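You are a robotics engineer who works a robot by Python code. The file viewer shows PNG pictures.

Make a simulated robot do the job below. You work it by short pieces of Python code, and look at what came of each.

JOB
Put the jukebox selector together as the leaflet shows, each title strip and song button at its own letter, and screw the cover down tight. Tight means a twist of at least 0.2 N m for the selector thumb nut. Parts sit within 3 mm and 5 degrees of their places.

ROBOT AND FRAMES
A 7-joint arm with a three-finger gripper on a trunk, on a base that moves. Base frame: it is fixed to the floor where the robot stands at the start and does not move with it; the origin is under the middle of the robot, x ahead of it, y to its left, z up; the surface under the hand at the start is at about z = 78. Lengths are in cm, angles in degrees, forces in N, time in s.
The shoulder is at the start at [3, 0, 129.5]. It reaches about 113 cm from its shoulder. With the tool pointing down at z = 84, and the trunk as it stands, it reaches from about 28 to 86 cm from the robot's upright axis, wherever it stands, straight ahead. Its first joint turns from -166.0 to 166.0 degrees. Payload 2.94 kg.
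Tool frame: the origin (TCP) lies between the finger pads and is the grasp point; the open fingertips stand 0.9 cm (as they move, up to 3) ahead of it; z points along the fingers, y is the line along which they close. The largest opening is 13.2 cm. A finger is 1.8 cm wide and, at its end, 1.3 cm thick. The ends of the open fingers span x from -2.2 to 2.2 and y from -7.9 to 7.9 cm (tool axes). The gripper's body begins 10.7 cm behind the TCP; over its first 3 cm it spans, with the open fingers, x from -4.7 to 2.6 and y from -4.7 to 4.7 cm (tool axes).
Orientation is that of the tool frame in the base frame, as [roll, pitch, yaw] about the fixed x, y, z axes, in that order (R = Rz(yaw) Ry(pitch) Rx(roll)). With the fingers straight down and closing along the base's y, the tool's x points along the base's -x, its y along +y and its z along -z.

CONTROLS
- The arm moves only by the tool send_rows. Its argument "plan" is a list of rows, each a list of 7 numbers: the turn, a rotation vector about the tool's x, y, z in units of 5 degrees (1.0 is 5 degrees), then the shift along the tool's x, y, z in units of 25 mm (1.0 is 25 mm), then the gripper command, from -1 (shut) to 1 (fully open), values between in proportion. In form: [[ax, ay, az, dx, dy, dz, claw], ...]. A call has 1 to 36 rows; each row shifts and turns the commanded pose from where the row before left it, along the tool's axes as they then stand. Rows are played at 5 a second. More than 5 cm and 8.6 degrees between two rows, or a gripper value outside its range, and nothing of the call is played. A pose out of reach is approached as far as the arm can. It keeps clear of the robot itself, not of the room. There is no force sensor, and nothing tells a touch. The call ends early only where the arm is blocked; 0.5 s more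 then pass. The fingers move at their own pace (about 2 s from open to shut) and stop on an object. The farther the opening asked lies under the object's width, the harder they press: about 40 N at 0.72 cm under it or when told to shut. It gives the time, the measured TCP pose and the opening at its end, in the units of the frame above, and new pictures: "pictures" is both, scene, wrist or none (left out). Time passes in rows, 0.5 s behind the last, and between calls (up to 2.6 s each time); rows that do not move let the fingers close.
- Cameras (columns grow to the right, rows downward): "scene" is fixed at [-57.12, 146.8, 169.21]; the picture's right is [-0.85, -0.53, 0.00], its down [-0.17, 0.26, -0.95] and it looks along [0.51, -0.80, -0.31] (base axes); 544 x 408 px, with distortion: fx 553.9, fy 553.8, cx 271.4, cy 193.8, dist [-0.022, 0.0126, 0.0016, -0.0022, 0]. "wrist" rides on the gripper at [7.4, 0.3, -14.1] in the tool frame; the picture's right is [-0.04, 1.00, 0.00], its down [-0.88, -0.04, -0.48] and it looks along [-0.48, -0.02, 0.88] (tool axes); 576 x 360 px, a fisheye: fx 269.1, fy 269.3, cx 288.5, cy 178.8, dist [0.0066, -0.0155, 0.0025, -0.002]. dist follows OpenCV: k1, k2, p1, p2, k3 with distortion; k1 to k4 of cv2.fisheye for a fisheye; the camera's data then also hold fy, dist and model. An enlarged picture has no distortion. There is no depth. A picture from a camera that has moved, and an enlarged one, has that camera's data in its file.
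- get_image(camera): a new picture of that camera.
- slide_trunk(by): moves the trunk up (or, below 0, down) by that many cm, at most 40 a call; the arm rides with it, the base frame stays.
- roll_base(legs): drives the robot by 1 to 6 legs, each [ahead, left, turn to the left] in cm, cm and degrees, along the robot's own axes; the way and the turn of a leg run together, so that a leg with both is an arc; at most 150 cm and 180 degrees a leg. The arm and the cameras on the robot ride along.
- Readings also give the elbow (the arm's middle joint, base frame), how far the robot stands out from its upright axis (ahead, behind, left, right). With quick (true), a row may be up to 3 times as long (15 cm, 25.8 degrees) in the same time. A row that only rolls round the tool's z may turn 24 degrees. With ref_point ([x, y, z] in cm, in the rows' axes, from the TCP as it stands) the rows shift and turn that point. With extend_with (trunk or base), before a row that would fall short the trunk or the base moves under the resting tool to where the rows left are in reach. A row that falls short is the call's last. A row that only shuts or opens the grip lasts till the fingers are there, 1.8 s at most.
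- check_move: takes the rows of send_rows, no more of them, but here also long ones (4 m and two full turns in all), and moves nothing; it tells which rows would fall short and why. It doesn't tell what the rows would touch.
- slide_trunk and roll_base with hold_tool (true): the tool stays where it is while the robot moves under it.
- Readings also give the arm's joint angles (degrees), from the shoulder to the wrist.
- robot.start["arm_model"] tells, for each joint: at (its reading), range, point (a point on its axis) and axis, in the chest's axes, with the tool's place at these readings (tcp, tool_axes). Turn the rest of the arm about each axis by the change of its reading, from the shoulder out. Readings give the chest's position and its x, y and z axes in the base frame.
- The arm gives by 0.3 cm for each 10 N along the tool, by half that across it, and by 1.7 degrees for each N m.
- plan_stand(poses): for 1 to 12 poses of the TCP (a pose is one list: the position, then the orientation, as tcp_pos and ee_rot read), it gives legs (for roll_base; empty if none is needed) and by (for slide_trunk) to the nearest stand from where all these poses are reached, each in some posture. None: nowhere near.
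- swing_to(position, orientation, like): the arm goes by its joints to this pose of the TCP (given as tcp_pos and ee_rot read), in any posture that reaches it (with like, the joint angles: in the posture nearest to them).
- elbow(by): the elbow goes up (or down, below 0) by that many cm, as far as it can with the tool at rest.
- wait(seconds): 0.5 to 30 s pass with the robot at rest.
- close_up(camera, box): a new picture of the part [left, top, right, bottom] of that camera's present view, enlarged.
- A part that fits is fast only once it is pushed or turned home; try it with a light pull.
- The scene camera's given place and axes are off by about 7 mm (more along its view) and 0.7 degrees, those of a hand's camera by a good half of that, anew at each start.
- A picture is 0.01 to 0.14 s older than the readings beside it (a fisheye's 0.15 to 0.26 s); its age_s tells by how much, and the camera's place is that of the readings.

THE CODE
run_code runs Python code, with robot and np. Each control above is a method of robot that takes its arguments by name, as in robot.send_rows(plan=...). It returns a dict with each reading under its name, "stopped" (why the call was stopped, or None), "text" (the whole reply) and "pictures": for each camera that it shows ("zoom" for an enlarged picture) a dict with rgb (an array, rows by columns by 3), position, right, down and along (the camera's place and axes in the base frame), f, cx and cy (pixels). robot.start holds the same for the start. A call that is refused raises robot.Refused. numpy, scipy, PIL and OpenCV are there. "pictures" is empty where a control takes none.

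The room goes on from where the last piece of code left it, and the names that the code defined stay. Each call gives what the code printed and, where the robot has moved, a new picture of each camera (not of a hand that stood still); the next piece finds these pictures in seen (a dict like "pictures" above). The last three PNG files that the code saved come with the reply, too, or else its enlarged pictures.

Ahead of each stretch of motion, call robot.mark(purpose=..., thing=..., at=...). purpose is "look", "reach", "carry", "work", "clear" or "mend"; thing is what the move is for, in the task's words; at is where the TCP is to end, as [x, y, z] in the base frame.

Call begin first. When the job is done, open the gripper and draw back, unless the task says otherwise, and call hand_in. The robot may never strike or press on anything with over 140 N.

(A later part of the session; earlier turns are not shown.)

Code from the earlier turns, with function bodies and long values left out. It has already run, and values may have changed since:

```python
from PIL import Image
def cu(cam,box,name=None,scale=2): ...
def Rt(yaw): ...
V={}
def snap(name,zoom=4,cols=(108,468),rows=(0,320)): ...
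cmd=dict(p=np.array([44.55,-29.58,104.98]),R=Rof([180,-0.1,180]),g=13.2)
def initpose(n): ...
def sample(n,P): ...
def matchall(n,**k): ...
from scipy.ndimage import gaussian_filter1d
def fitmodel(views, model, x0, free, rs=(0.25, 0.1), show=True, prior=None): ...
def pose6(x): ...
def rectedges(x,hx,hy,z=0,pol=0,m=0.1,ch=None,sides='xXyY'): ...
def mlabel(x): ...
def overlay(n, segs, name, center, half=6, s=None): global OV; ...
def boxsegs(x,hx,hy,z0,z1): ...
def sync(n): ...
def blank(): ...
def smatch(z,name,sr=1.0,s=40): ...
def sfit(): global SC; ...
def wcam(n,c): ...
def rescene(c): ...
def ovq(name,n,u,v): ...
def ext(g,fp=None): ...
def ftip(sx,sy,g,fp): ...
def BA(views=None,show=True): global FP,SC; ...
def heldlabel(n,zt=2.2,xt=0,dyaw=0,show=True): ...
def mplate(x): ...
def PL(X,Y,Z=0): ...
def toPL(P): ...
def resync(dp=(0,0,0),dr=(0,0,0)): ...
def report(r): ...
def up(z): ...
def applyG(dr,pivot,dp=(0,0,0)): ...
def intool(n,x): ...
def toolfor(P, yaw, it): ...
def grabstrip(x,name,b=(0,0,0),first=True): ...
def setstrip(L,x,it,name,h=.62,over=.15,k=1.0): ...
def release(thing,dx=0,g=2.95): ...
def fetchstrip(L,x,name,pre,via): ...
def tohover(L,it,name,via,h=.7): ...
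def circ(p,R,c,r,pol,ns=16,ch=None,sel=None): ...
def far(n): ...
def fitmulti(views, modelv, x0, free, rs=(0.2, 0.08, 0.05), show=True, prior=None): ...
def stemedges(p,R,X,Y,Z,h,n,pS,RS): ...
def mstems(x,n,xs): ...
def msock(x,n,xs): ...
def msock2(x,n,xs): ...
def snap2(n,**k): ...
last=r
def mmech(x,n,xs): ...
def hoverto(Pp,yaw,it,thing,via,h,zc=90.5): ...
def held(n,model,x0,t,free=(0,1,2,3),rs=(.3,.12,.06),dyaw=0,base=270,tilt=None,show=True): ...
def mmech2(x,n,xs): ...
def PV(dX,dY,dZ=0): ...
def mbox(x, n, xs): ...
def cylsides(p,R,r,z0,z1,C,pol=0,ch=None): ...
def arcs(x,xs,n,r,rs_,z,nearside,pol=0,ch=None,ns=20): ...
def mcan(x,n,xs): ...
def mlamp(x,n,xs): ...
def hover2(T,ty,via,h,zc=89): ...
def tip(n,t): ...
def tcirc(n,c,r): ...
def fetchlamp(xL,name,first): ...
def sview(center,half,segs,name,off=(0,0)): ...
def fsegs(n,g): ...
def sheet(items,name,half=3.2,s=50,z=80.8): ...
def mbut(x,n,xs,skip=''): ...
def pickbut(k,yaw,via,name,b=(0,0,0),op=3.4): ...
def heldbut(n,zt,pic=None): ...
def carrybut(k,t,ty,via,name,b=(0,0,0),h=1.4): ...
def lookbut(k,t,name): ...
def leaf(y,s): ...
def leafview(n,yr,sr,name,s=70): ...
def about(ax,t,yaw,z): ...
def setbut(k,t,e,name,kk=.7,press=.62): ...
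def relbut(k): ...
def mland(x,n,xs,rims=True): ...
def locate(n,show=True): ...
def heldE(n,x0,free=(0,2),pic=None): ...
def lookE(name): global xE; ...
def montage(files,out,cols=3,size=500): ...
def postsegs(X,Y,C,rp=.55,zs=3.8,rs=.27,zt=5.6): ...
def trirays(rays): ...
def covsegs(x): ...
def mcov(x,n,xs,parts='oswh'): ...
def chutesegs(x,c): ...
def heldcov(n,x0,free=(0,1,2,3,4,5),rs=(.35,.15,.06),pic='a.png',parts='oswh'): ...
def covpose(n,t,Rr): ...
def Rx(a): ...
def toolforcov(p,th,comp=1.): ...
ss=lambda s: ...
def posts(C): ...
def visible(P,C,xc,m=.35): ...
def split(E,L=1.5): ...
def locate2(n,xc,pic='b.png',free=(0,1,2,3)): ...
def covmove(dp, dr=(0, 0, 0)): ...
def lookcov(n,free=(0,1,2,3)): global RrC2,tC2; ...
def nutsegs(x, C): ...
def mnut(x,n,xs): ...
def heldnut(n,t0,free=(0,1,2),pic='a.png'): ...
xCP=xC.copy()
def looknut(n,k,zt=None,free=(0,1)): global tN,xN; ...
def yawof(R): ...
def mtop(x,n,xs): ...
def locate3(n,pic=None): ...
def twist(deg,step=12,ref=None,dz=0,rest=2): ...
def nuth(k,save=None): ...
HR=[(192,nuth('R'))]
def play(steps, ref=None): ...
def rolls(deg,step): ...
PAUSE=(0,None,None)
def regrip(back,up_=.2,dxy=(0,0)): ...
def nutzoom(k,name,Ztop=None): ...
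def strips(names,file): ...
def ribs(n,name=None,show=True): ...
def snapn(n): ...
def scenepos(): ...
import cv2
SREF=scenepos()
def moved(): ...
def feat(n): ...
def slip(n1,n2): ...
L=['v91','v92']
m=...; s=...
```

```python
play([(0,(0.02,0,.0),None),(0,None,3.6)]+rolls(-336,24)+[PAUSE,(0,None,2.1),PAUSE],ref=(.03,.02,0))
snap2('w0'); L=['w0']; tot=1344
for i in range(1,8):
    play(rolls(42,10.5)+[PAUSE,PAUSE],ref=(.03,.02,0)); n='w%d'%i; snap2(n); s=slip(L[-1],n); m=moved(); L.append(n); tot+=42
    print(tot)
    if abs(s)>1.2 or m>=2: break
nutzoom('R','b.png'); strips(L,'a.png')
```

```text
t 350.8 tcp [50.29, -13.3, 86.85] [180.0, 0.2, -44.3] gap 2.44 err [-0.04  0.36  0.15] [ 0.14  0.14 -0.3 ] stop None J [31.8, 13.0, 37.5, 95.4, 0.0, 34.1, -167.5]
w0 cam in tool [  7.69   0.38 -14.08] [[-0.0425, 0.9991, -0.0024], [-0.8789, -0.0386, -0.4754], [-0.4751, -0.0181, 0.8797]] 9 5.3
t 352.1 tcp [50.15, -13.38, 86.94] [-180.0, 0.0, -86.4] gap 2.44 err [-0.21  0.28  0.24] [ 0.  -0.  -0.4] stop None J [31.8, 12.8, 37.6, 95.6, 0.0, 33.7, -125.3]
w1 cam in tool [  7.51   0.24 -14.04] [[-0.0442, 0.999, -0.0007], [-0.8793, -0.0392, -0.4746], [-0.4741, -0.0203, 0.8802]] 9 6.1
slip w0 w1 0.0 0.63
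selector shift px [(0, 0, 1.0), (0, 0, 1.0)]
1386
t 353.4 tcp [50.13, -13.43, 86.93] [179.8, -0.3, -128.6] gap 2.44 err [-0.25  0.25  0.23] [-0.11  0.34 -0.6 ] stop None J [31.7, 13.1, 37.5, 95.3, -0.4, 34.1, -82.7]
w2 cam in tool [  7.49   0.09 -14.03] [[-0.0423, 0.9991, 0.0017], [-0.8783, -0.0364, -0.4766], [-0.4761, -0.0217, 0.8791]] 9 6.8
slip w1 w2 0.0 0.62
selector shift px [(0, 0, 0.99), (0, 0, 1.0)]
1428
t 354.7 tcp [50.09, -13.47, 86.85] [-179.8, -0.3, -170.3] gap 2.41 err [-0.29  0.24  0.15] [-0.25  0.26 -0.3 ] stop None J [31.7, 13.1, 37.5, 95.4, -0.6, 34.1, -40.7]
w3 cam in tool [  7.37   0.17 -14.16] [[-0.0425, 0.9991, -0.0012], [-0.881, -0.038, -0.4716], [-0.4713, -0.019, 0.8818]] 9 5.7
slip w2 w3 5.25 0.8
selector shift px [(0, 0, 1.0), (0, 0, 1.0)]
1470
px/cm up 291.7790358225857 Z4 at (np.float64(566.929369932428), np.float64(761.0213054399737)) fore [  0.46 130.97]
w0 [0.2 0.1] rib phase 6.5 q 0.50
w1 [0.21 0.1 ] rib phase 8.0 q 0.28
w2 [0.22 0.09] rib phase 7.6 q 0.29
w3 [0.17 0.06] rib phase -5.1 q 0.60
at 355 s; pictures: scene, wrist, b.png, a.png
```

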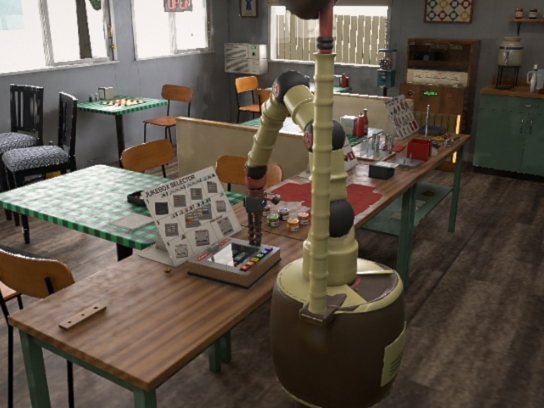

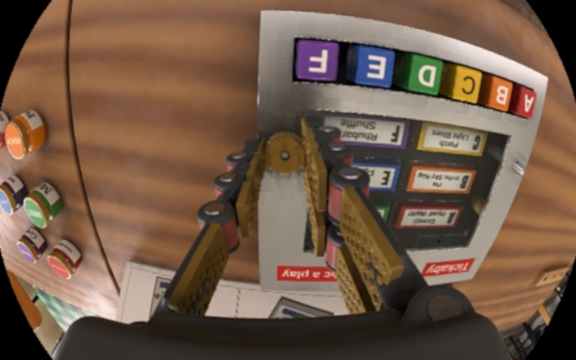

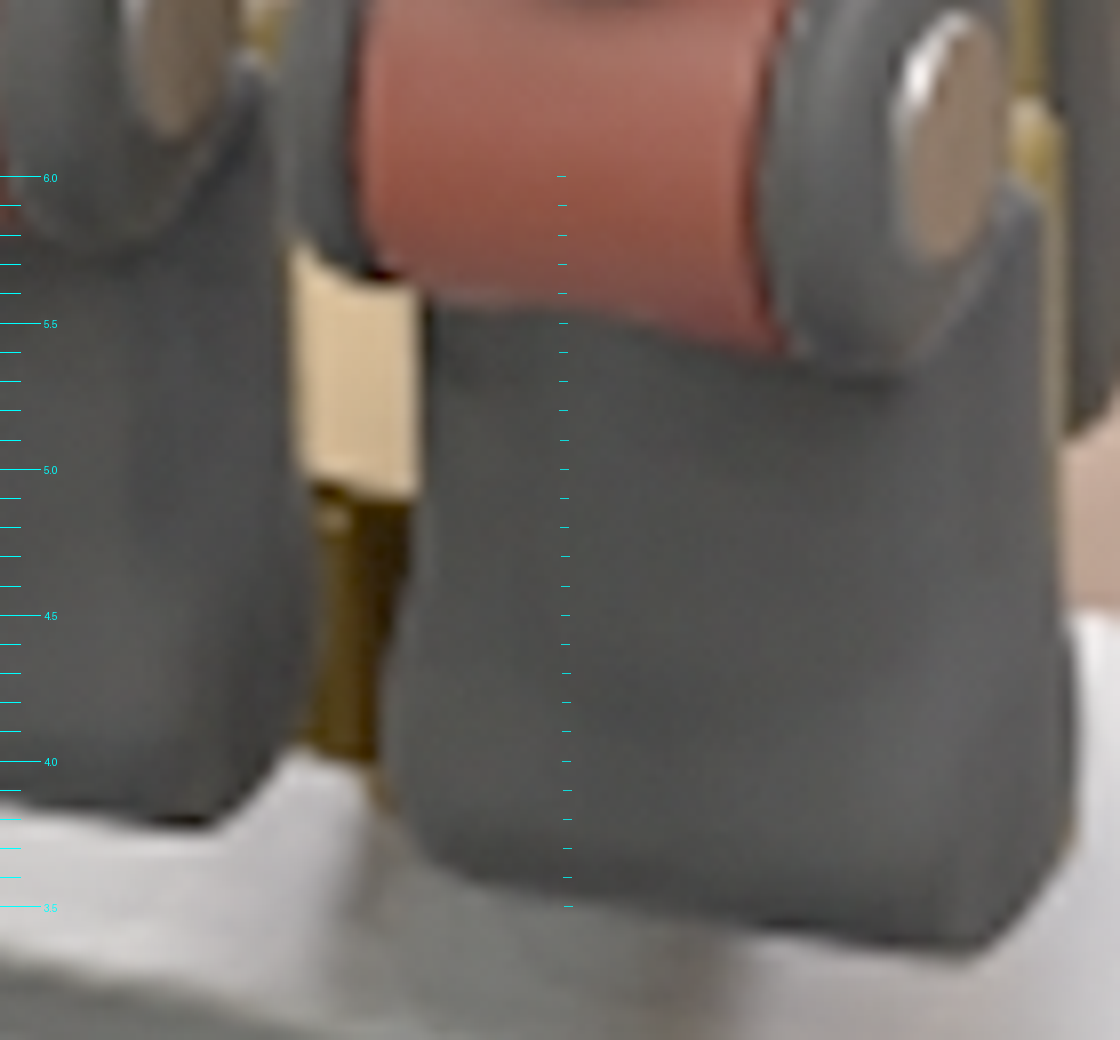

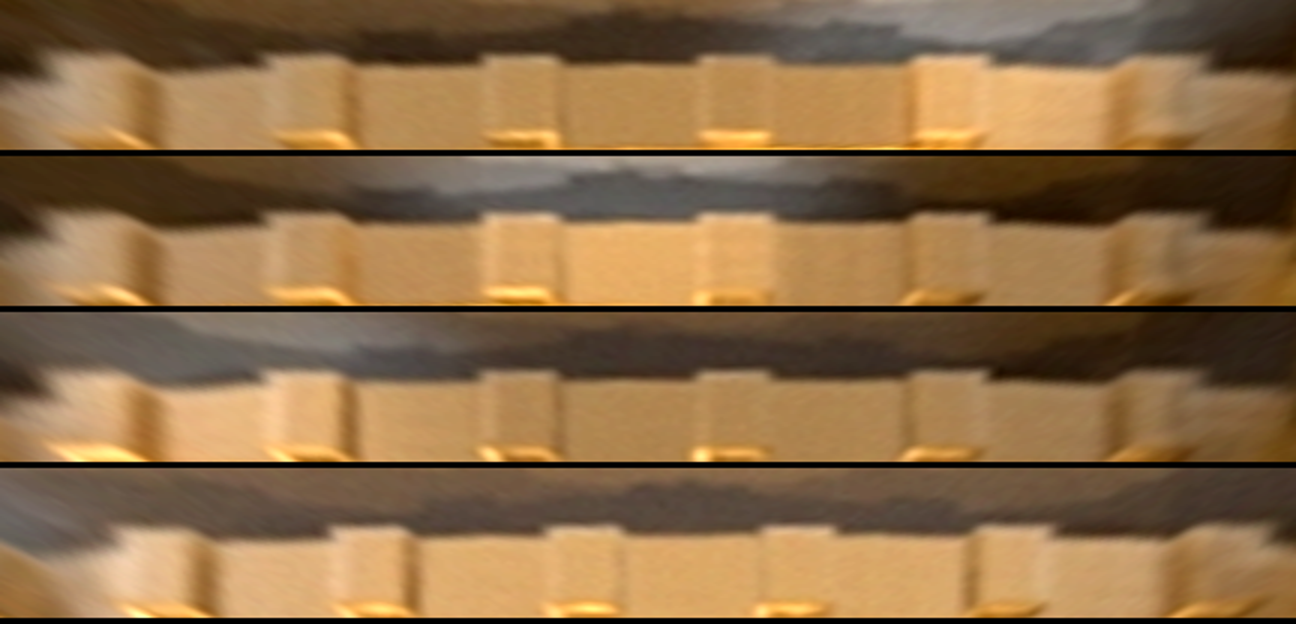

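```python
def yawvis(n):
    initpose(n); x=fitmulti([n],mtop,xCP,[0,1,3],rs=(.3,.15),show=False,prior={0:.2,1:.2,3:.5})
    x=fitmulti([n],mtop,x,[0,1,2,3],rs=(.12,.06),show=False)
    y=(yawof(V[n]['R'])-(x[3]-xCP[3])-yawof(cmd['R'])+180)%360-180; print(n,'yaw lag by vision %.2f'%y,(x[:4]-xCP[:4]).round(2)); return y
yawvis('w3')
play([(0,None,1.4),PAUSE]+rolls(14,3.5)+[PAUSE,PAUSE],ref=(.03,.02,0)); snap2('w4'); slip('w3','w4'); moved(); yawvis('w4')
strips(['w2','w3','w4'],'a.png')
```

```text
w3 yaw lag by vision 0.17 [ 0.02  0.03 -0.06 -0.43]
t 356.9 tcp [50.08, -13.46, 86.85] [-179.9, -0.4, 175.9] gap 2.41 err [-0.29  0.26  0.15] [-0.07  0.41 -0.1 ] stop None J [31.7, 13.0, 37.5, 95.5, -0.4, 34.0, -27.2]
w4 cam in tool [  7.39   0.2  -14.14] [[-0.043, 0.9991, -0.0001], [-0.8774, -0.0378, -0.4783], [-0.4778, -0.0205, 0.8782]] 9 6.7
slip w3 w4 -1.25 0.9
selector shift px [(0, 0, 1.0), (0, 0, 1.0)]
w4 yaw lag by vision -0.01 [-0.01 -0.04  0.01 -0.07]
w2 [0.22 0.09] rib phase 7.6 q 0.29
w3 [0.17 0.06] rib phase -5.1 q 0.60
w4 [0.17 0.05] rib phase -6.7 q 0.49
at 357 s; pictures: scene, wrist, a.png
```

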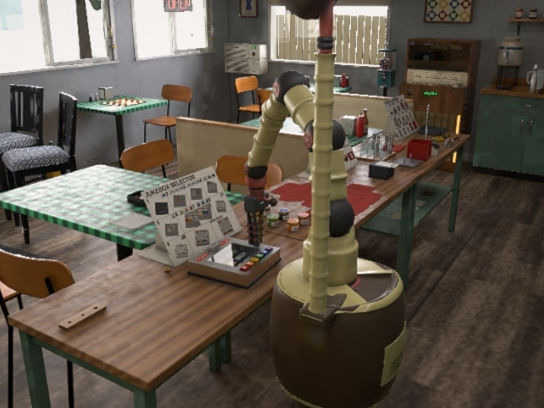

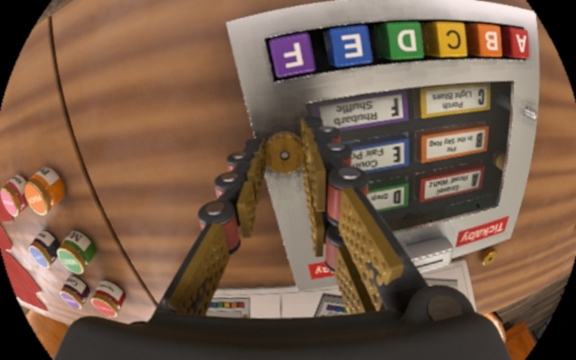

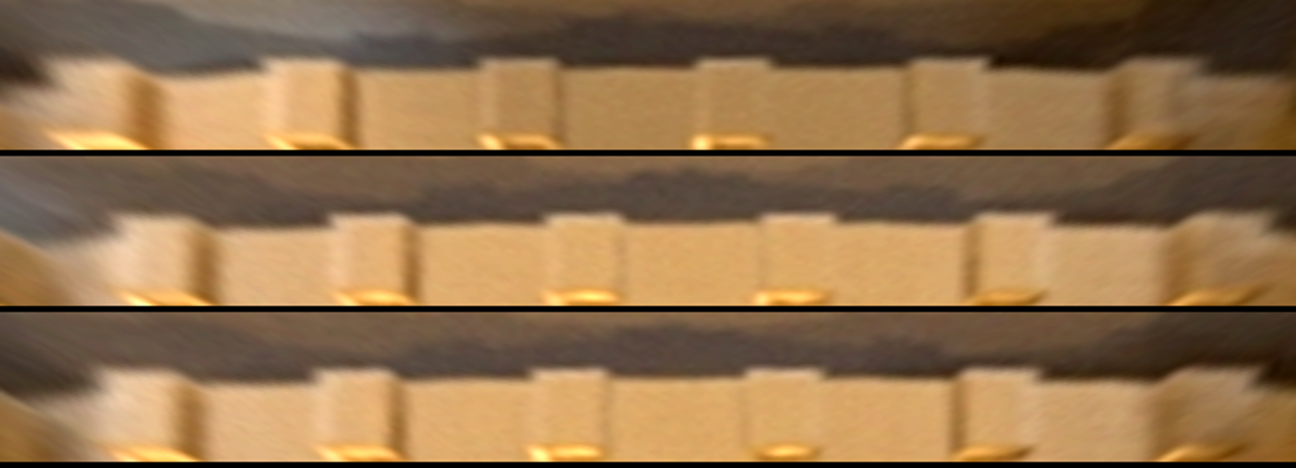

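```python
def lagJ():
    J=last['joint_angles'] if 'joint_angles' in last else None
    return J
print([k for k in last.keys()])
L=['w3','w4']
for i in range(5,9):
    play(rolls(12,4)+[PAUSE,PAUSE],ref=(.03,.02,0)); n='w%d'%i; snap2(n); s=slip(L[-1],n); m=moved(); yawvis(n); L.append(n)
    if abs(s)>3 or m>=2: break
strips(L,'a.png')
```

```text
['stopped', 'text', 'clock', 'tcp_pos', 'ee_rot', 'finger_gap', 'joint angles', 'elbow', "joints allow a turn about the tool's z of", 'trunk travel left (down, up)', 'robot x, y, heading', 'stands out', 'chest position', 'chest axes', 'pictures']
t 358.0 tcp [50.07, -13.45, 86.85] [-180.0, -0.3, 164.0] gap 2.41 err [-0.3   0.27  0.15] [0.08 0.29 0.  ] stop None J [31.7, 13.1, 37.5, 95.5, -0.3, 34.0, -15.5]
w5 cam in tool [  7.39   0.19 -14.07] [[-0.0425, 0.9991, 0.0019], [-0.8786, -0.0364, -0.4762], [-0.4757, -0.0219, 0.8793]] 9 7.2
slip w4 w5 0.0 0.92
selector shift px [(0, 0, 1.0), (0, 0, 1.0)]
w5 yaw lag by vision 0.11 [-0.05  0.06 -0.05 -0.07]
t 359.1 tcp [50.14, -13.44, 86.8] [179.8, -0.5, 151.8] gap 2.41 err [-0.22  0.29  0.1 ] [ 0.41  0.35 -0.2 ] stop None J [31.9, 13.1, 37.4, 95.4, 0.1, 34.3, -3.7]
w6 cam in tool [  7.51   0.18 -14.23] [[-0.0429, 0.9991, 0.0021], [-0.8788, -0.0368, -0.4758], [-0.4753, -0.0222, 0.8796]] 9 6.5
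slip w5 w6 1.25 0.55
selector shift px [(0, 0, 1.0), (0, 0, 1.0)]
w6 yaw lag by vision 0.00 [ 0.    0.08  0.01 -0.18]
t 360.2 tcp [50.14, -13.41, 86.81] [-179.9, -0.4, 140.0] gap 2.41 err [-0.21  0.32  0.11] [0.18 0.37 0.  ] stop None J [31.9, 13.1, 37.4, 95.5, 0.0, 34.2, 8.2]
w7 cam in tool [  7.35   0.25 -14.17] [[-0.0431, 0.9991, 0.001], [-0.879, -0.0374, -0.4754], [-0.4749, -0.0214, 0.8798]] 9 5.9
slip w6 w7 -5.25 0.56
selector shift px [(0, 0, 1.0), (0, 0, 1.0)]
w7 yaw lag by vision 0.35 [ 0.11  0.07 -0.02 -0.33]
w3 [0.17 0.06] rib phase -5.1 q 0.60
w4 [0.17 0.05] rib phase -6.7 q 0.49
w5 [0.17 0.05] rib phase -5.8 q 0.47
w6 [ 0.08 -0.06] rib phase -4.9 q 0.30
w7 [0.13 0.02] rib phase 8.3 q 0.22
at 360 s; pictures: scene, wrist, a.png
```

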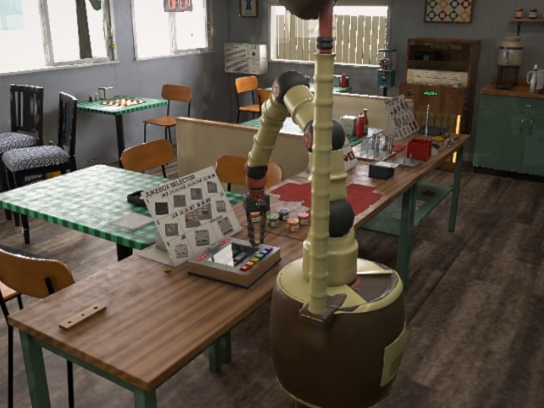

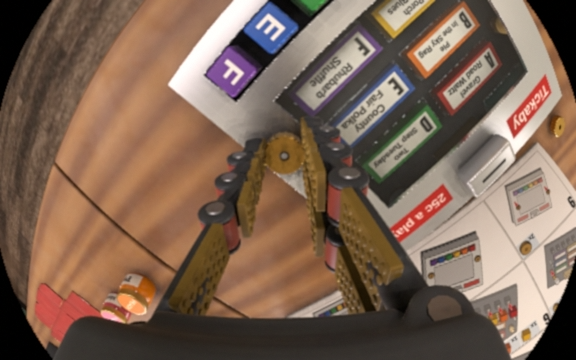

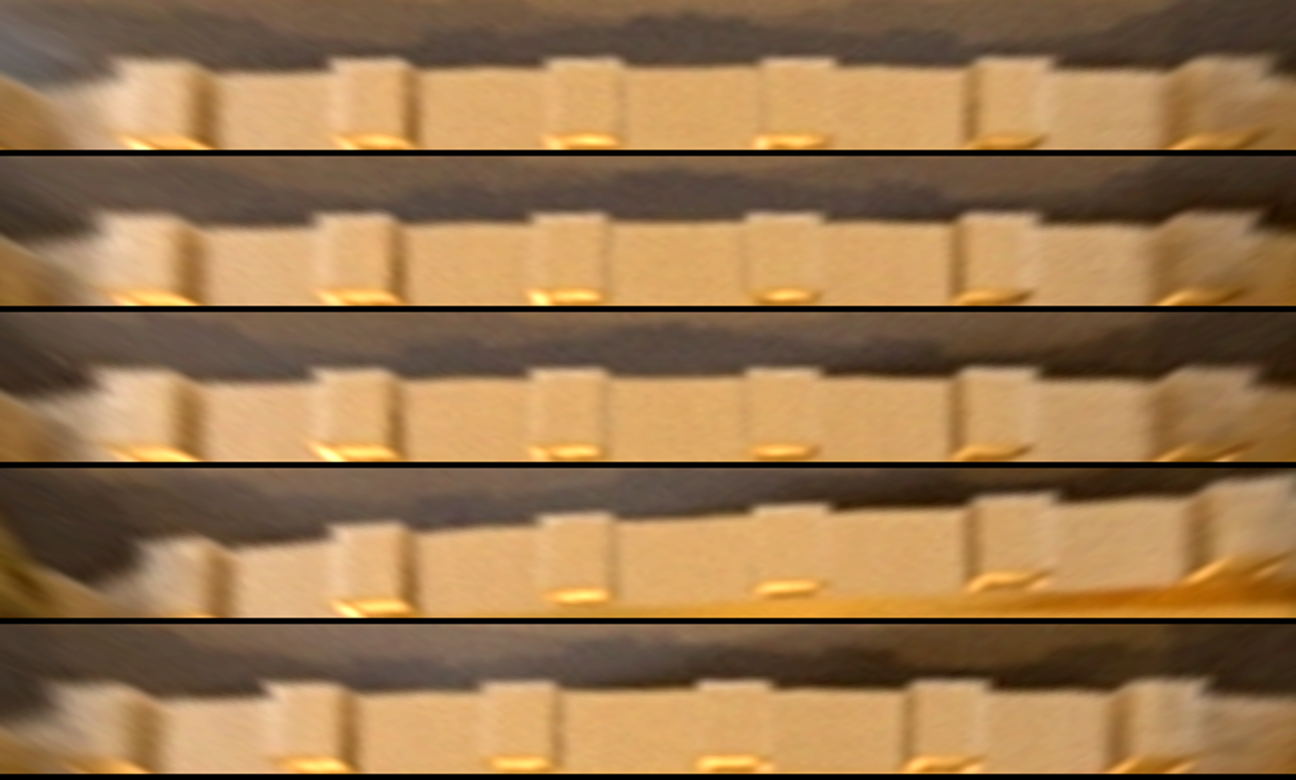

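```python
def ribs(n,name=None,show=True,t0=(.16,.05,1.7)):
    import io,contextlib
    v=V[n]
    def m(t,n,ts):
        p=v['p']+v['R']@np.array(t[:3]); R=v['R']@Rt(0).T
        return circ(p,R,(0,0,0),.33,1,20)
    best=None
    with contextlib.redirect_stdout(io.StringIO()): t=fitmulti([n],m,list(t0),[0,1],rs=(.14,.07,.04))
    c=v['p']+v['R']@t[:3]
    a=np.radians(np.arange(-54,54,.25)); zs=np.arange(-.05,1.45,.02)
    P=c+np.stack([1.31*np.cos(a)[None,:]+0*zs[:,None],1.31*np.sin(a)[None,:]+0*zs[:,None],zs[:,None]+0*a[None,:]],-1)@v['R'].T
    if show: print(n,t.round(3))
    return sample(n,P)[::-1],0
L=['w2','w3','w4','w5','w6','w7']
strips(L,'a.png')
for a,b in zip(L,L[1:]): slip(a,b)
fs=[]
for n in L:
    v=V[n]; overlay(n,[],'t_%s.png'%n,v['p']+v['R']@[.15,.05,2.1],2.2); fs.append('t_%s.png'%n)
Image.new('RGB',(4,4)).save('z.png'); montage(fs,'b.png',3,520); strips(L,'a.png')
```

```text
w2 [0.21 0.1  1.7 ]
w3 [0.17 0.06 1.7 ]
w4 [0.17 0.05 1.7 ]
w5 [0.17 0.05 1.7 ]
w6 [0.13 0.03 1.7 ]
w7 [0.13 0.02 1.7 ]
slip w2 w3 5.25 0.81
slip w3 w4 -1.25 0.9
slip w4 w5 0.0 0.93
slip w5 w6 -3.25 0.91
slip w6 w7 -1.0 0.91
w2 [0.21 0.1  1.7 ]
w3 [0.17 0.06 1.7 ]
w4 [0.17 0.05 1.7 ]
w5 [0.17 0.05 1.7 ]
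w6 [0.13 0.03 1.7 ]
w7 [0.13 0.02 1.7 ]
at 360 s; pictures: t_w7.png, b.png, a.png
```

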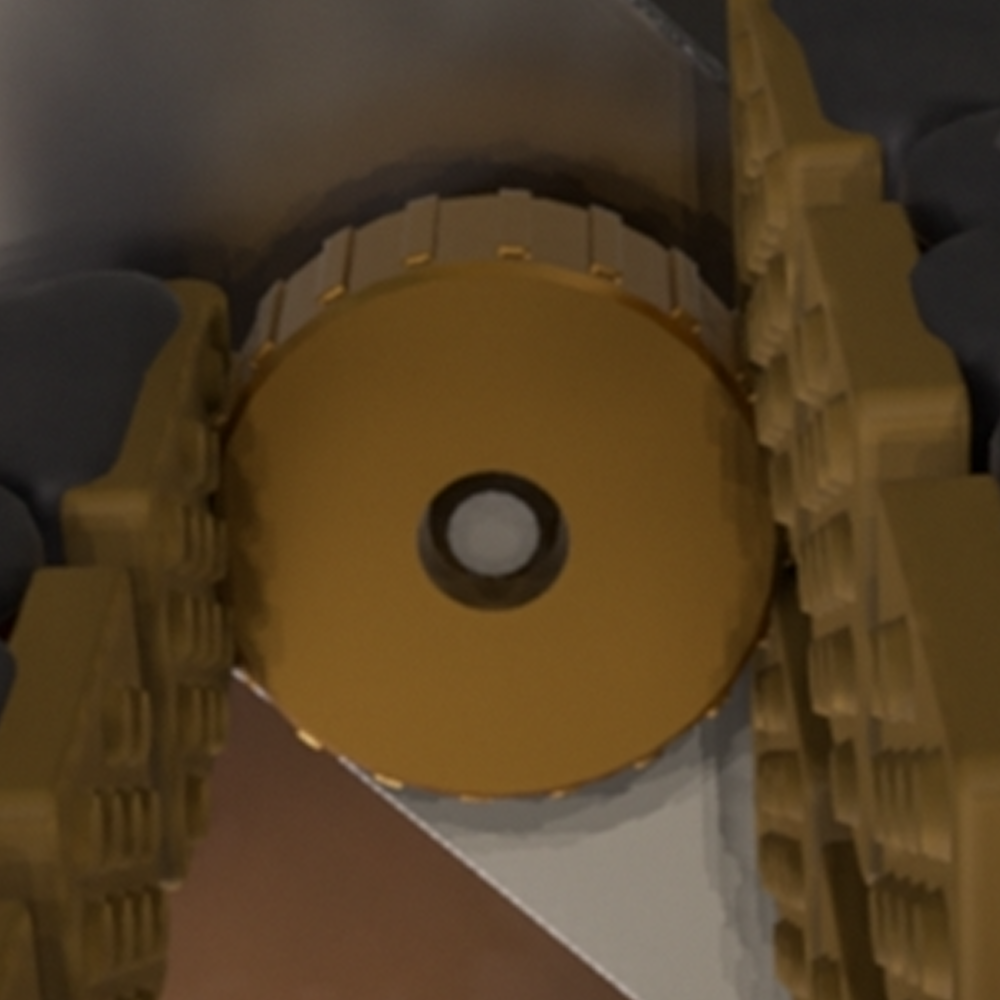

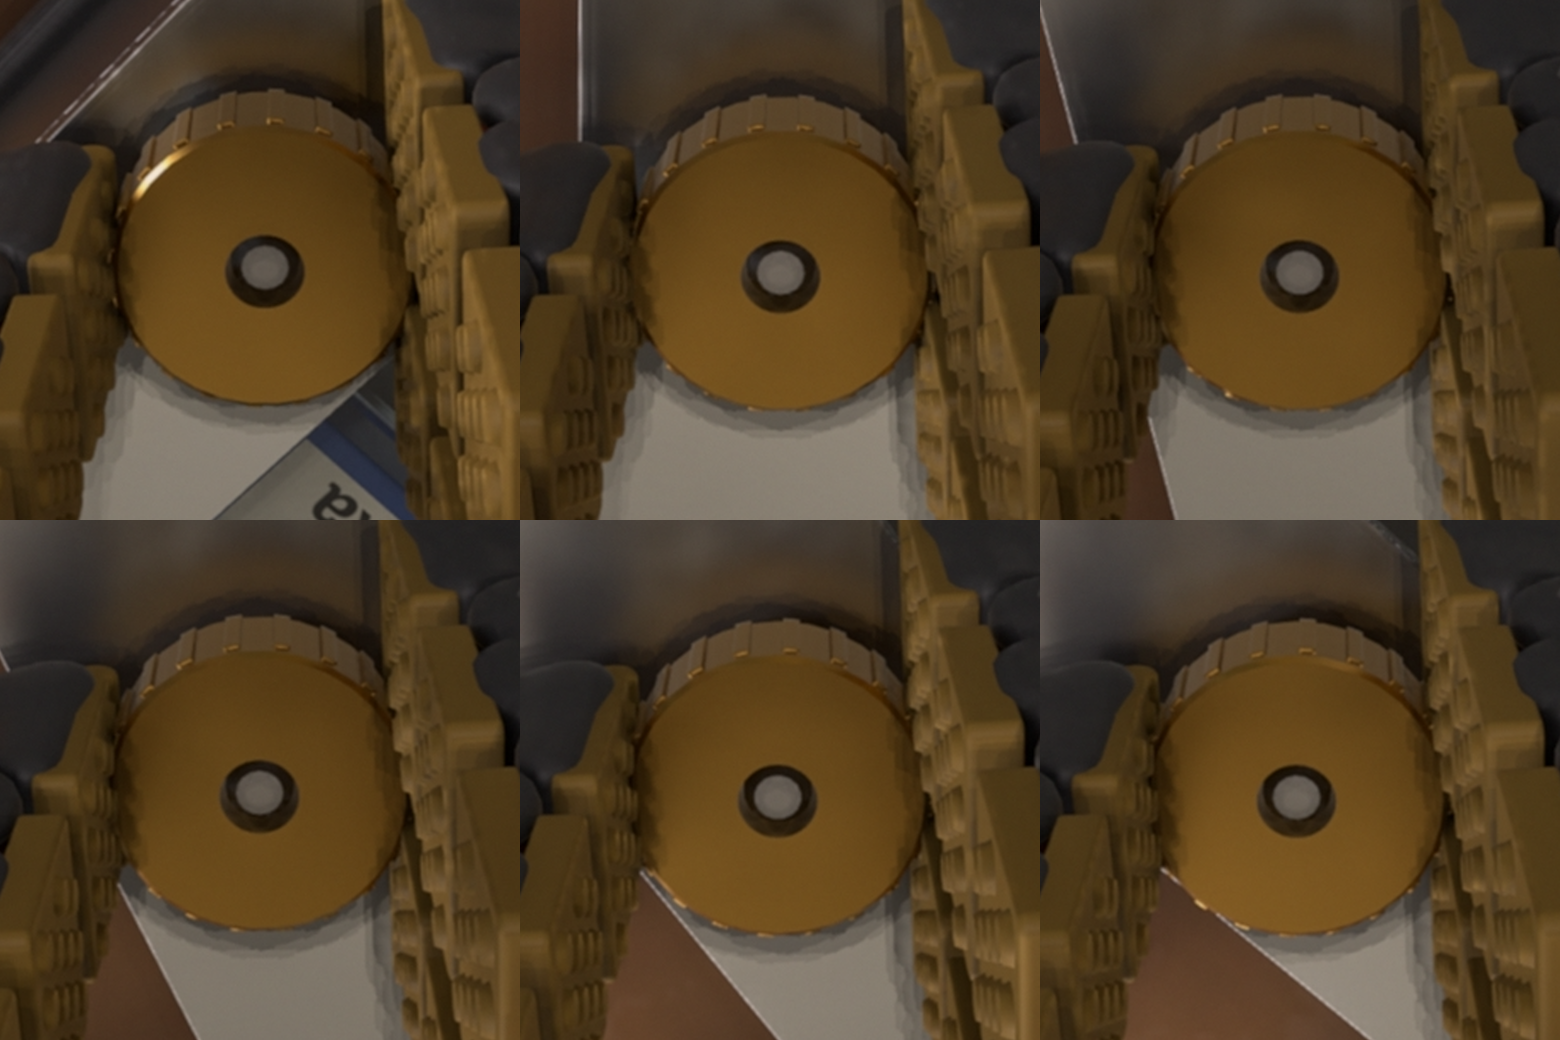

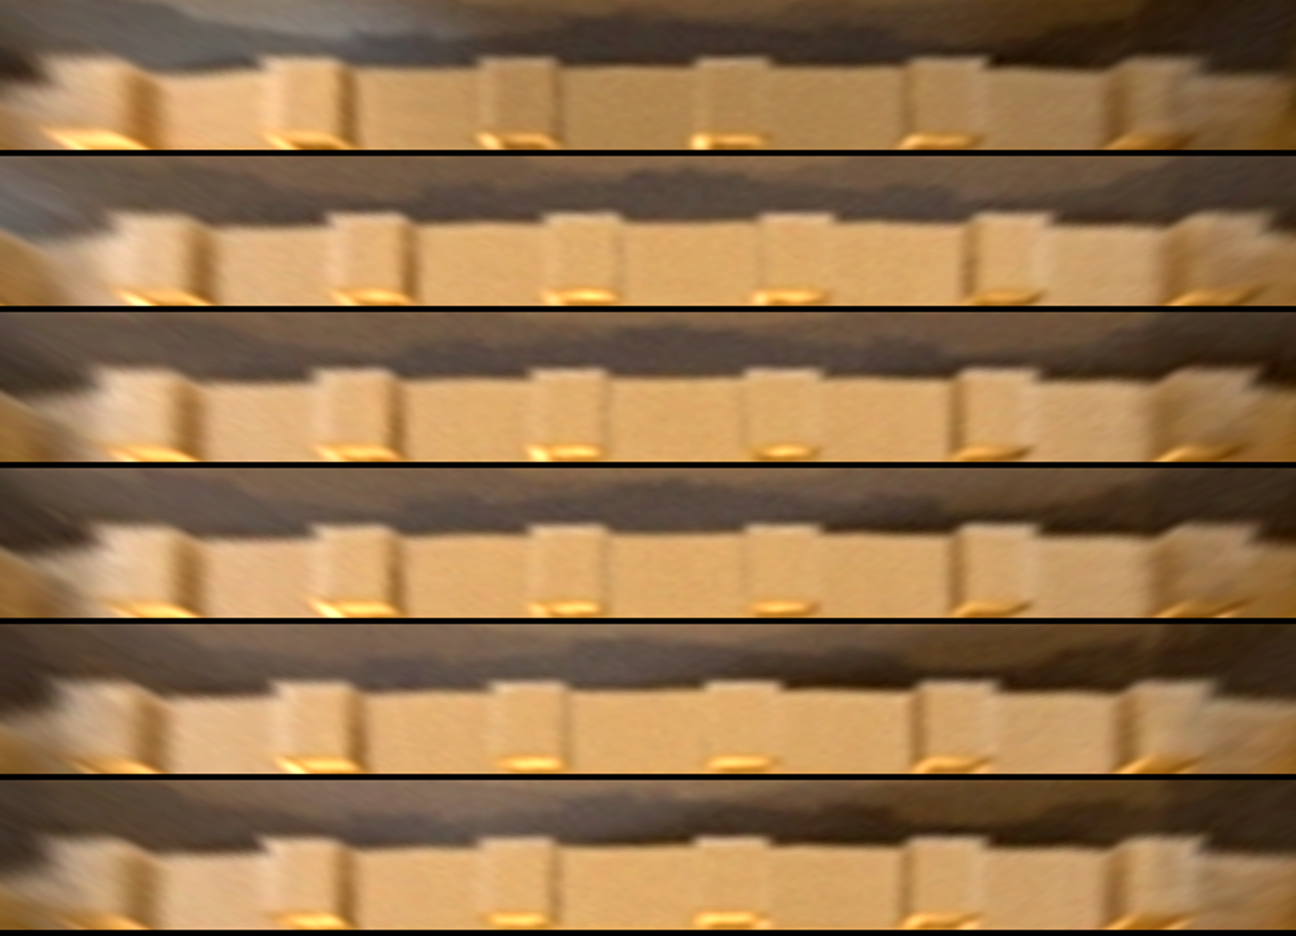

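```python
def lag():
    J=last['joint angles']; a=(180-J[0]-J[6]-np.cos(np.radians(J[5]))*J[4]-yawof(cmd['R'])+180)%360-180; b=(last['ee_rot'][2]-yawof(cmd['R'])+180)%360-180
    return round(a,2),round(b,2)
L=['w7']; 
for i in range(8,13):
    play(rolls(12,4)+[PAUSE,PAUSE],ref=(.03,.02,0)); n='w%d'%i; snap2(n); s=slip(L[-1],n); m=moved(); y=yawvis(n); L.append(n); print('lag',lag())
    if s<-6 or s>4 or m>=2 or np.mean(lag())>.45: break
strips(L,'a.png')
```

```text
t 361.4 tcp [50.16, -13.39, 86.8] [-179.8, -0.1, 128.1] gap 2.41 err [-0.19  0.34  0.1 ] [-0.04  0.22  0.1 ] stop None J [31.8, 13.2, 37.4, 95.4, -0.2, 34.1, 20.5]
w8 cam in tool [  7.24   0.3  -14.22] [[-0.0474, 0.9989, 0.0006], [-0.8797, -0.0415, -0.4737], [-0.4731, -0.0229, 0.8807]] 9 6.4
slip w7 w8 -0.5 0.91
selector shift px [(0, 0, 1.0), (0, 0, 1.0)]
w8 yaw lag by vision 0.16 [ 0.12  0.06 -0.01 -0.16]
lag (np.float64(-0.13), np.float64(0.1))
t 362.6 tcp [50.19, -13.39, 86.8] [-179.8, -0.4, 116.1] gap 2.41 err [-0.15  0.34  0.1 ] [0.27 0.36 0.1 ] stop None J [31.8, 13.3, 37.4, 95.3, 0.0, 34.4, 32.2]
w9 cam in tool [  7.41   0.25 -14.25] [[-0.0453, 0.999, 0.002], [-0.879, -0.0389, -0.4753], [-0.4747, -0.0232, 0.8798]] 9 6.3
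slip w8 w9 -0.75 0.91
selector shift px [(0, 0, 1.0), (0, 0, 1.0)]
w9 yaw lag by vision 0.28 [ 0.07  0.13  0.03 -0.22]
lag (np.float64(0.0), np.float64(0.1))
t 363.6 tcp [50.24, -13.32, 86.82] [-179.7, -0.3, 104.1] gap 2.41 err [-0.09  0.41  0.12] [0.22 0.36 0.1 ] stop None J [31.8, 13.2, 37.4, 95.4, -0.1, 34.2, 44.3]
w10 cam in tool [  7.28   0.25 -14.13] [[-0.0424, 0.9991, 0.0003], [-0.879, -0.0372, -0.4754], [-0.475, -0.0204, 0.8798]] 9 5.6
slip w9 w10 -0.5 0.91
selector shift px [(0, 0, 1.0), (0, 0, 1.0)]
w10 yaw lag by vision 0.43 [ 0.16  0.13  0.01 -0.29]
lag (np.float64(-0.02), np.float64(0.1))
t 364.8 tcp [50.25, -13.31, 86.82] [-179.8, -0.3, 92.1] gap 2.41 err [-0.07  0.42  0.12] [0.29 0.21 0.1 ] stop None J [31.9, 13.1, 37.5, 95.5, 0.3, 34.0, 55.8]
w11 cam in tool [  7.24   0.18 -14.18] [[-0.0423, 0.9991, 0.0003], [-0.8785, -0.037, -0.4762], [-0.4758, -0.0204, 0.8793]] 9 5.9
slip w10 w11 -0.75 0.87
selector shift px [(0, 0, 1.0), (0, 0, 1.0)]
w11 yaw lag by vision 0.32 [ 0.09  0.11  0.03 -0.18]
lag (np.float64(0.05), np.float64(0.1))
t 365.9 tcp [50.27, -13.31, 86.82] [-179.8, -0.3, 80.1] gap 2.41 err [-0.05  0.41  0.12] [0.33 0.15 0.1 ] stop None J [31.9, 13.1, 37.5, 95.5, 0.4, 34.1, 67.8]
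w12 cam in tool [  7.29   0.34 -14.02] [[-0.0441, 0.999, 0.0005], [-0.8783, -0.0385, -0.4766], [-0.4761, -0.0214, 0.8791]] 9 6.1
slip w11 w12 -0.5 0.9
selector shift px [(0, 0, 1.0), (0, 0, 1.0)]
w12 yaw lag by vision 0.23 [ 0.14  0.14 -0.02 -0.14]
lag (np.float64(-0.03), np.float64(0.1))
w7 [0.13 0.02 1.7 ]
w8 [0.13 0.02 1.7 ]
w9 [0.13 0.01 1.7 ]
w10 [0.12 0.01 1.7 ]
w11 [0.11 0.01 1.7 ]
w12 [0.11 0.01 1.7 ]
at 366 s; pictures: scene, wrist, a.png
```

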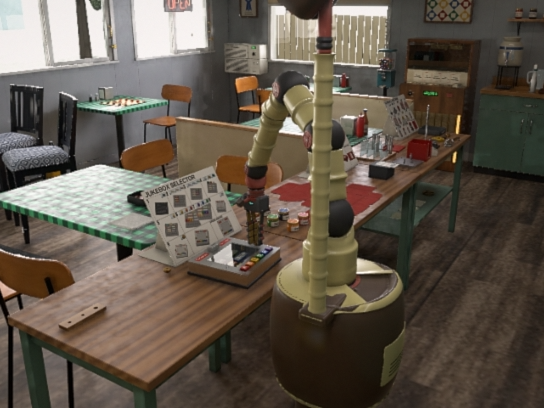

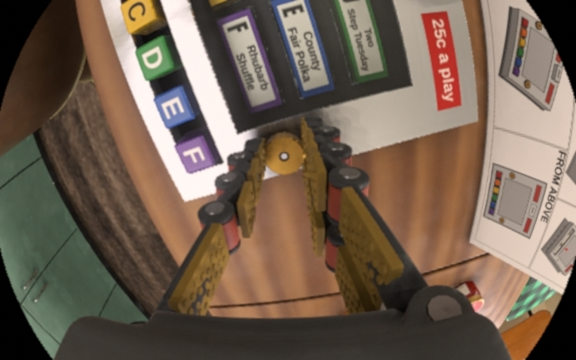

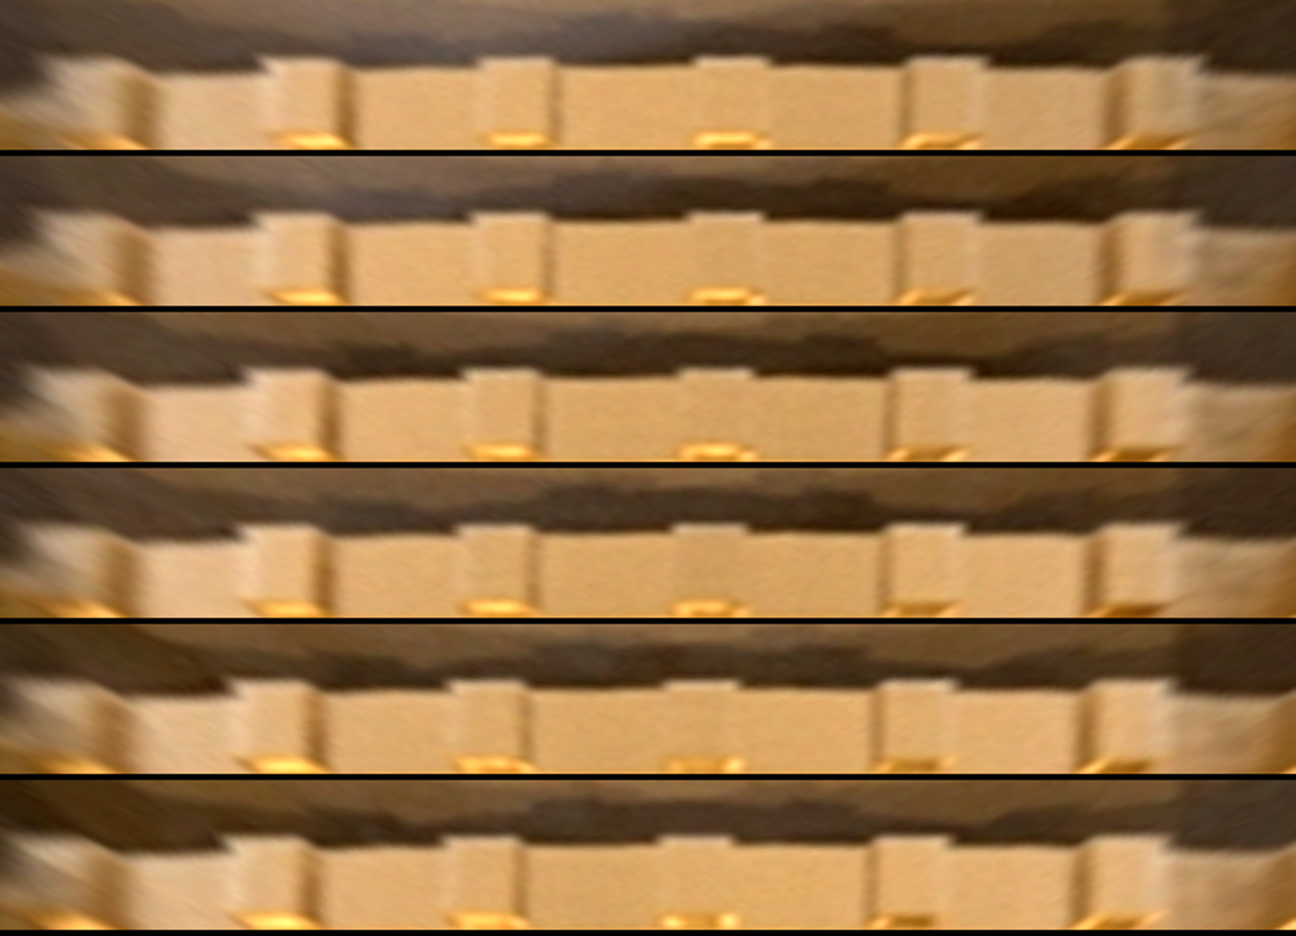

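```python
nutzoom('R','c.png')
L=['w12']
for i in range(13,15):
    play(rolls(24,4.8)+[PAUSE,PAUSE],ref=(.03,.02,0)); n='w%d'%i; snap2(n); s=slip(L[-1],n); m=moved(); y=yawvis(n); L.append(n); print('lag',lag())
    if s<-4 or s>2 or m>=2 or np.mean(lag())>.4: break
nutzoom('R','b.png'); strips(L,'a.png')
```

```text
px/cm up 291.7790358225857 Z4 at (np.float64(566.929369932428), np.float64(761.0213054399737)) fore [  0.46 130.97]
t 367.4 tcp [50.21, -13.25, 86.89] [-179.7, 0.1, 56.3] gap 2.46 err [-0.1   0.46  0.19] [0.08 0.3  0.3 ] stop None J [31.7, 13.2, 37.4, 95.4, 0.0, 34.2, 92.0]
w13 cam in tool [  7.25   0.47 -13.98] [[-0.0415, 0.9991, 0.002], [-0.8787, -0.0356, -0.4761], [-0.4756, -0.0216, 0.8794]] 9 6.7
slip w12 w13 -1.5 0.83
selector shift px [(0, 0, 1.0), (0, 0, 1.0)]
w13 yaw lag by vision 0.95 [ 0.13  0.13  0.03 -0.59]
lag (np.float64(0.3), np.float64(0.3))
t 368.9 tcp [50.09, -13.34, 86.79] [-179.5, 0.2, 31.9] gap 2.42 err [-0.22  0.36  0.09] [ 0.32  0.43 -0.1 ] stop None J [31.8, 13.2, 37.4, 95.4, 0.0, 34.4, 116.2]
w14 cam in tool [  7.48   0.48 -14.16] [[-0.0411, 0.9992, -0.003], [-0.8776, -0.0375, -0.478], [-0.4777, -0.017, 0.8784]] 9 6.3
slip w13 w14 2.0 0.75
selector shift px [(0, 0, 0.98), (0, 0, 1.0)]
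w14 yaw lag by vision 0.33 [ 0.14  0.08 -0.05 -0.35]
lag (np.float64(0.0), np.float64(-0.1))
px/cm up 291.7790358225857 Z4 at (np.float64(566.929369932428), np.float64(761.0213054399737)) fore [  0.46 130.97]
w12 [0.11 0.01 1.7 ]
w13 [0.08 0.01 1.7 ]
w14 [0.23 0.09 1.7 ]
at 369 s; pictures: scene, wrist, c.png, b.png, a.png
```

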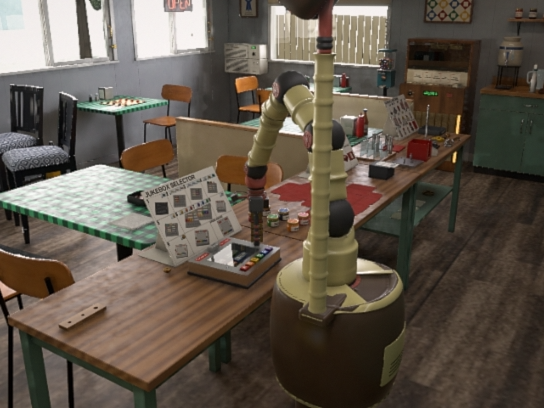

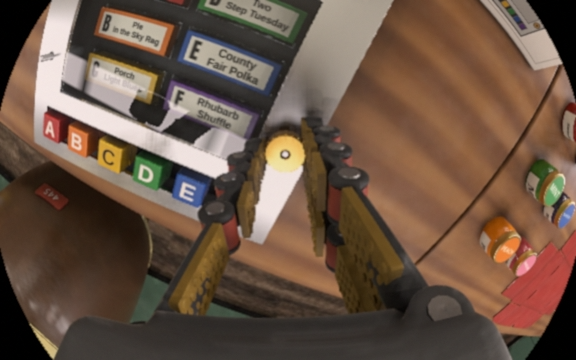

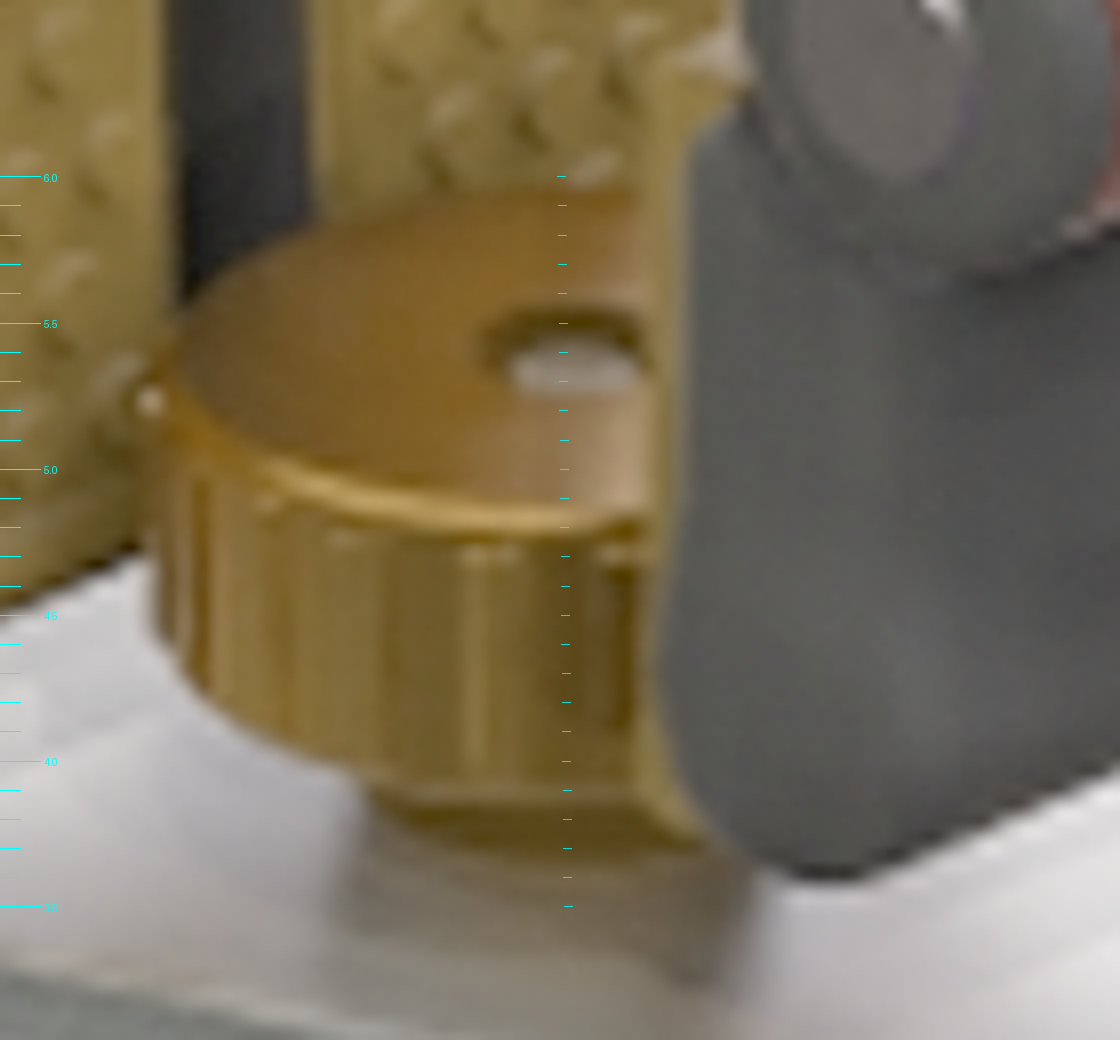

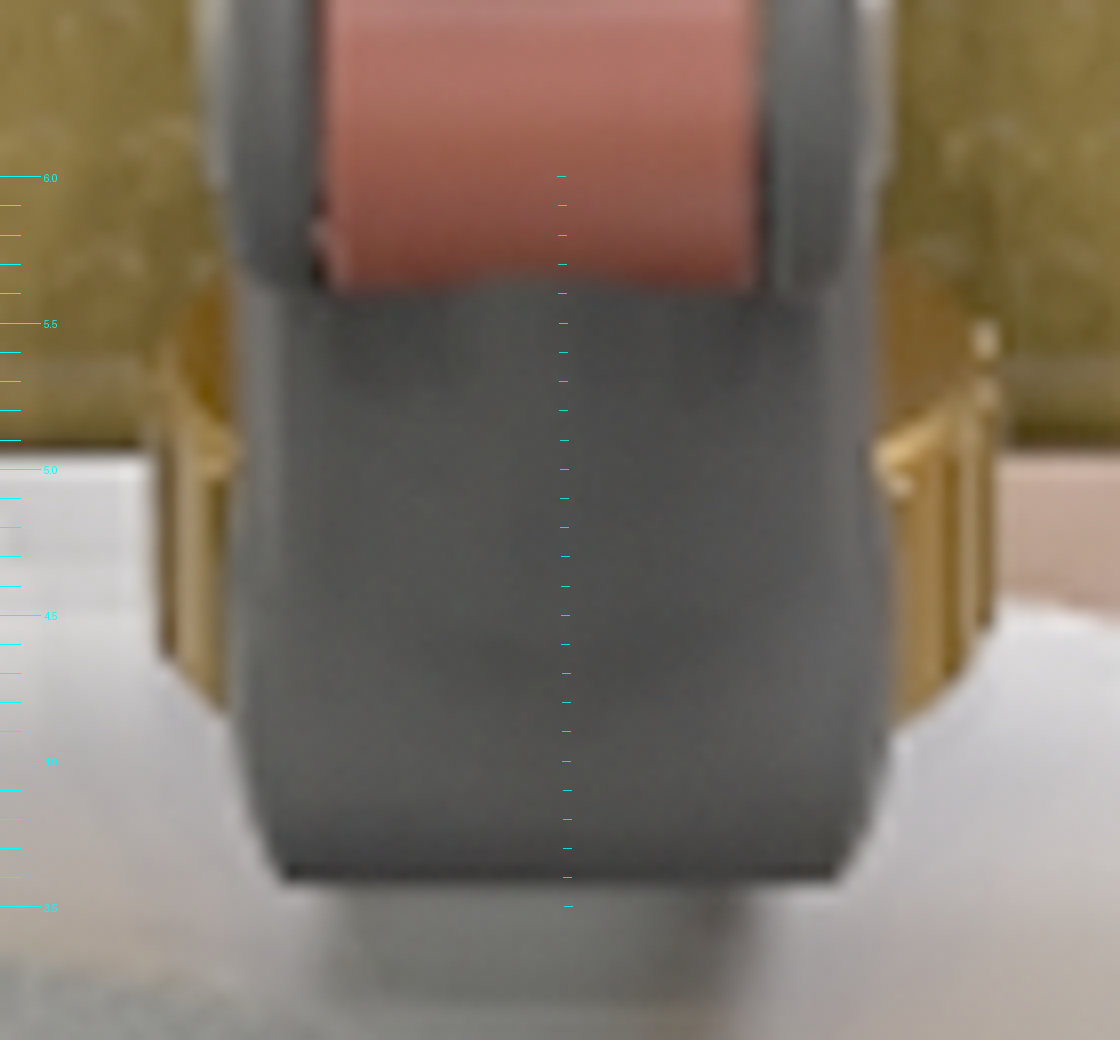

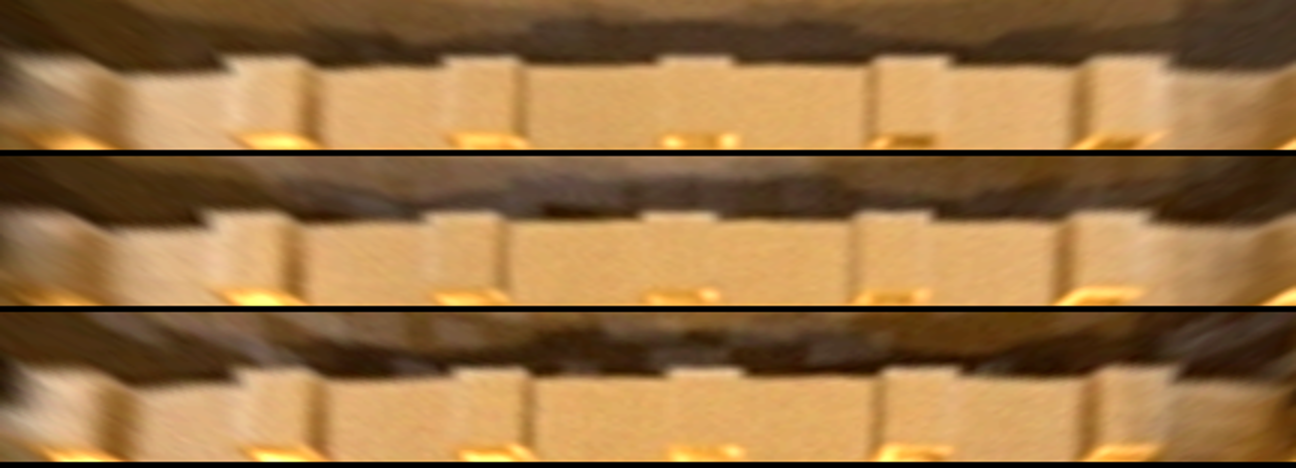

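```python
def yawvis2(n,cy):
    initpose(n); x=fitmulti([n],mtop,xCP,[0,1,3],rs=(.3,.15),show=False,prior={0:.2,1:.2,3:.5})
    x=fitmulti([n],mtop,x,[0,1,2,3],rs=(.12,.06),show=False)
    y=(yawof(V[n]['R'])-(x[3]-xCP[3])-cy+180)%360-180; return round(y,2)
for n,cy in [('v85',124),('v90',124),('w8',128),('v91',79),('w12',80),('w13',56),('v92',29),('w14',32),('v93',340),('w0',316),('w1',274),('w2',232),('w3',190),('w4',176),('w5',164)]:
    print(n,cy,'vis',yawvis2(n,cy),'read',round((V[n]['rot'][2]-cy+180)%360-180,2))
```

```text
v85 124 vis -0.14 read -0.2
v90 124 vis 0.64 read -0.1
w8 128 vis 0.16 read 0.1
v91 79 vis -0.18 read -0.3
w12 80 vis 0.23 read 0.1
w13 56 vis 0.95 read 0.3
v92 29 vis -0.25 read -0.5
w14 32 vis 0.33 read -0.1
v93 340 vis -0.07 read -0.1
w0 316 vis -0.12 read -0.3
w1 274 vis -0.23 read -0.4
w2 232 vis 0.11 read -0.6
w3 190 vis 0.17 read -0.3
w4 176 vis -0.01 read -0.1
w5 164 vis 0.11 read 0.0
at 369 s; pictures: none, as the robot has not moved
```

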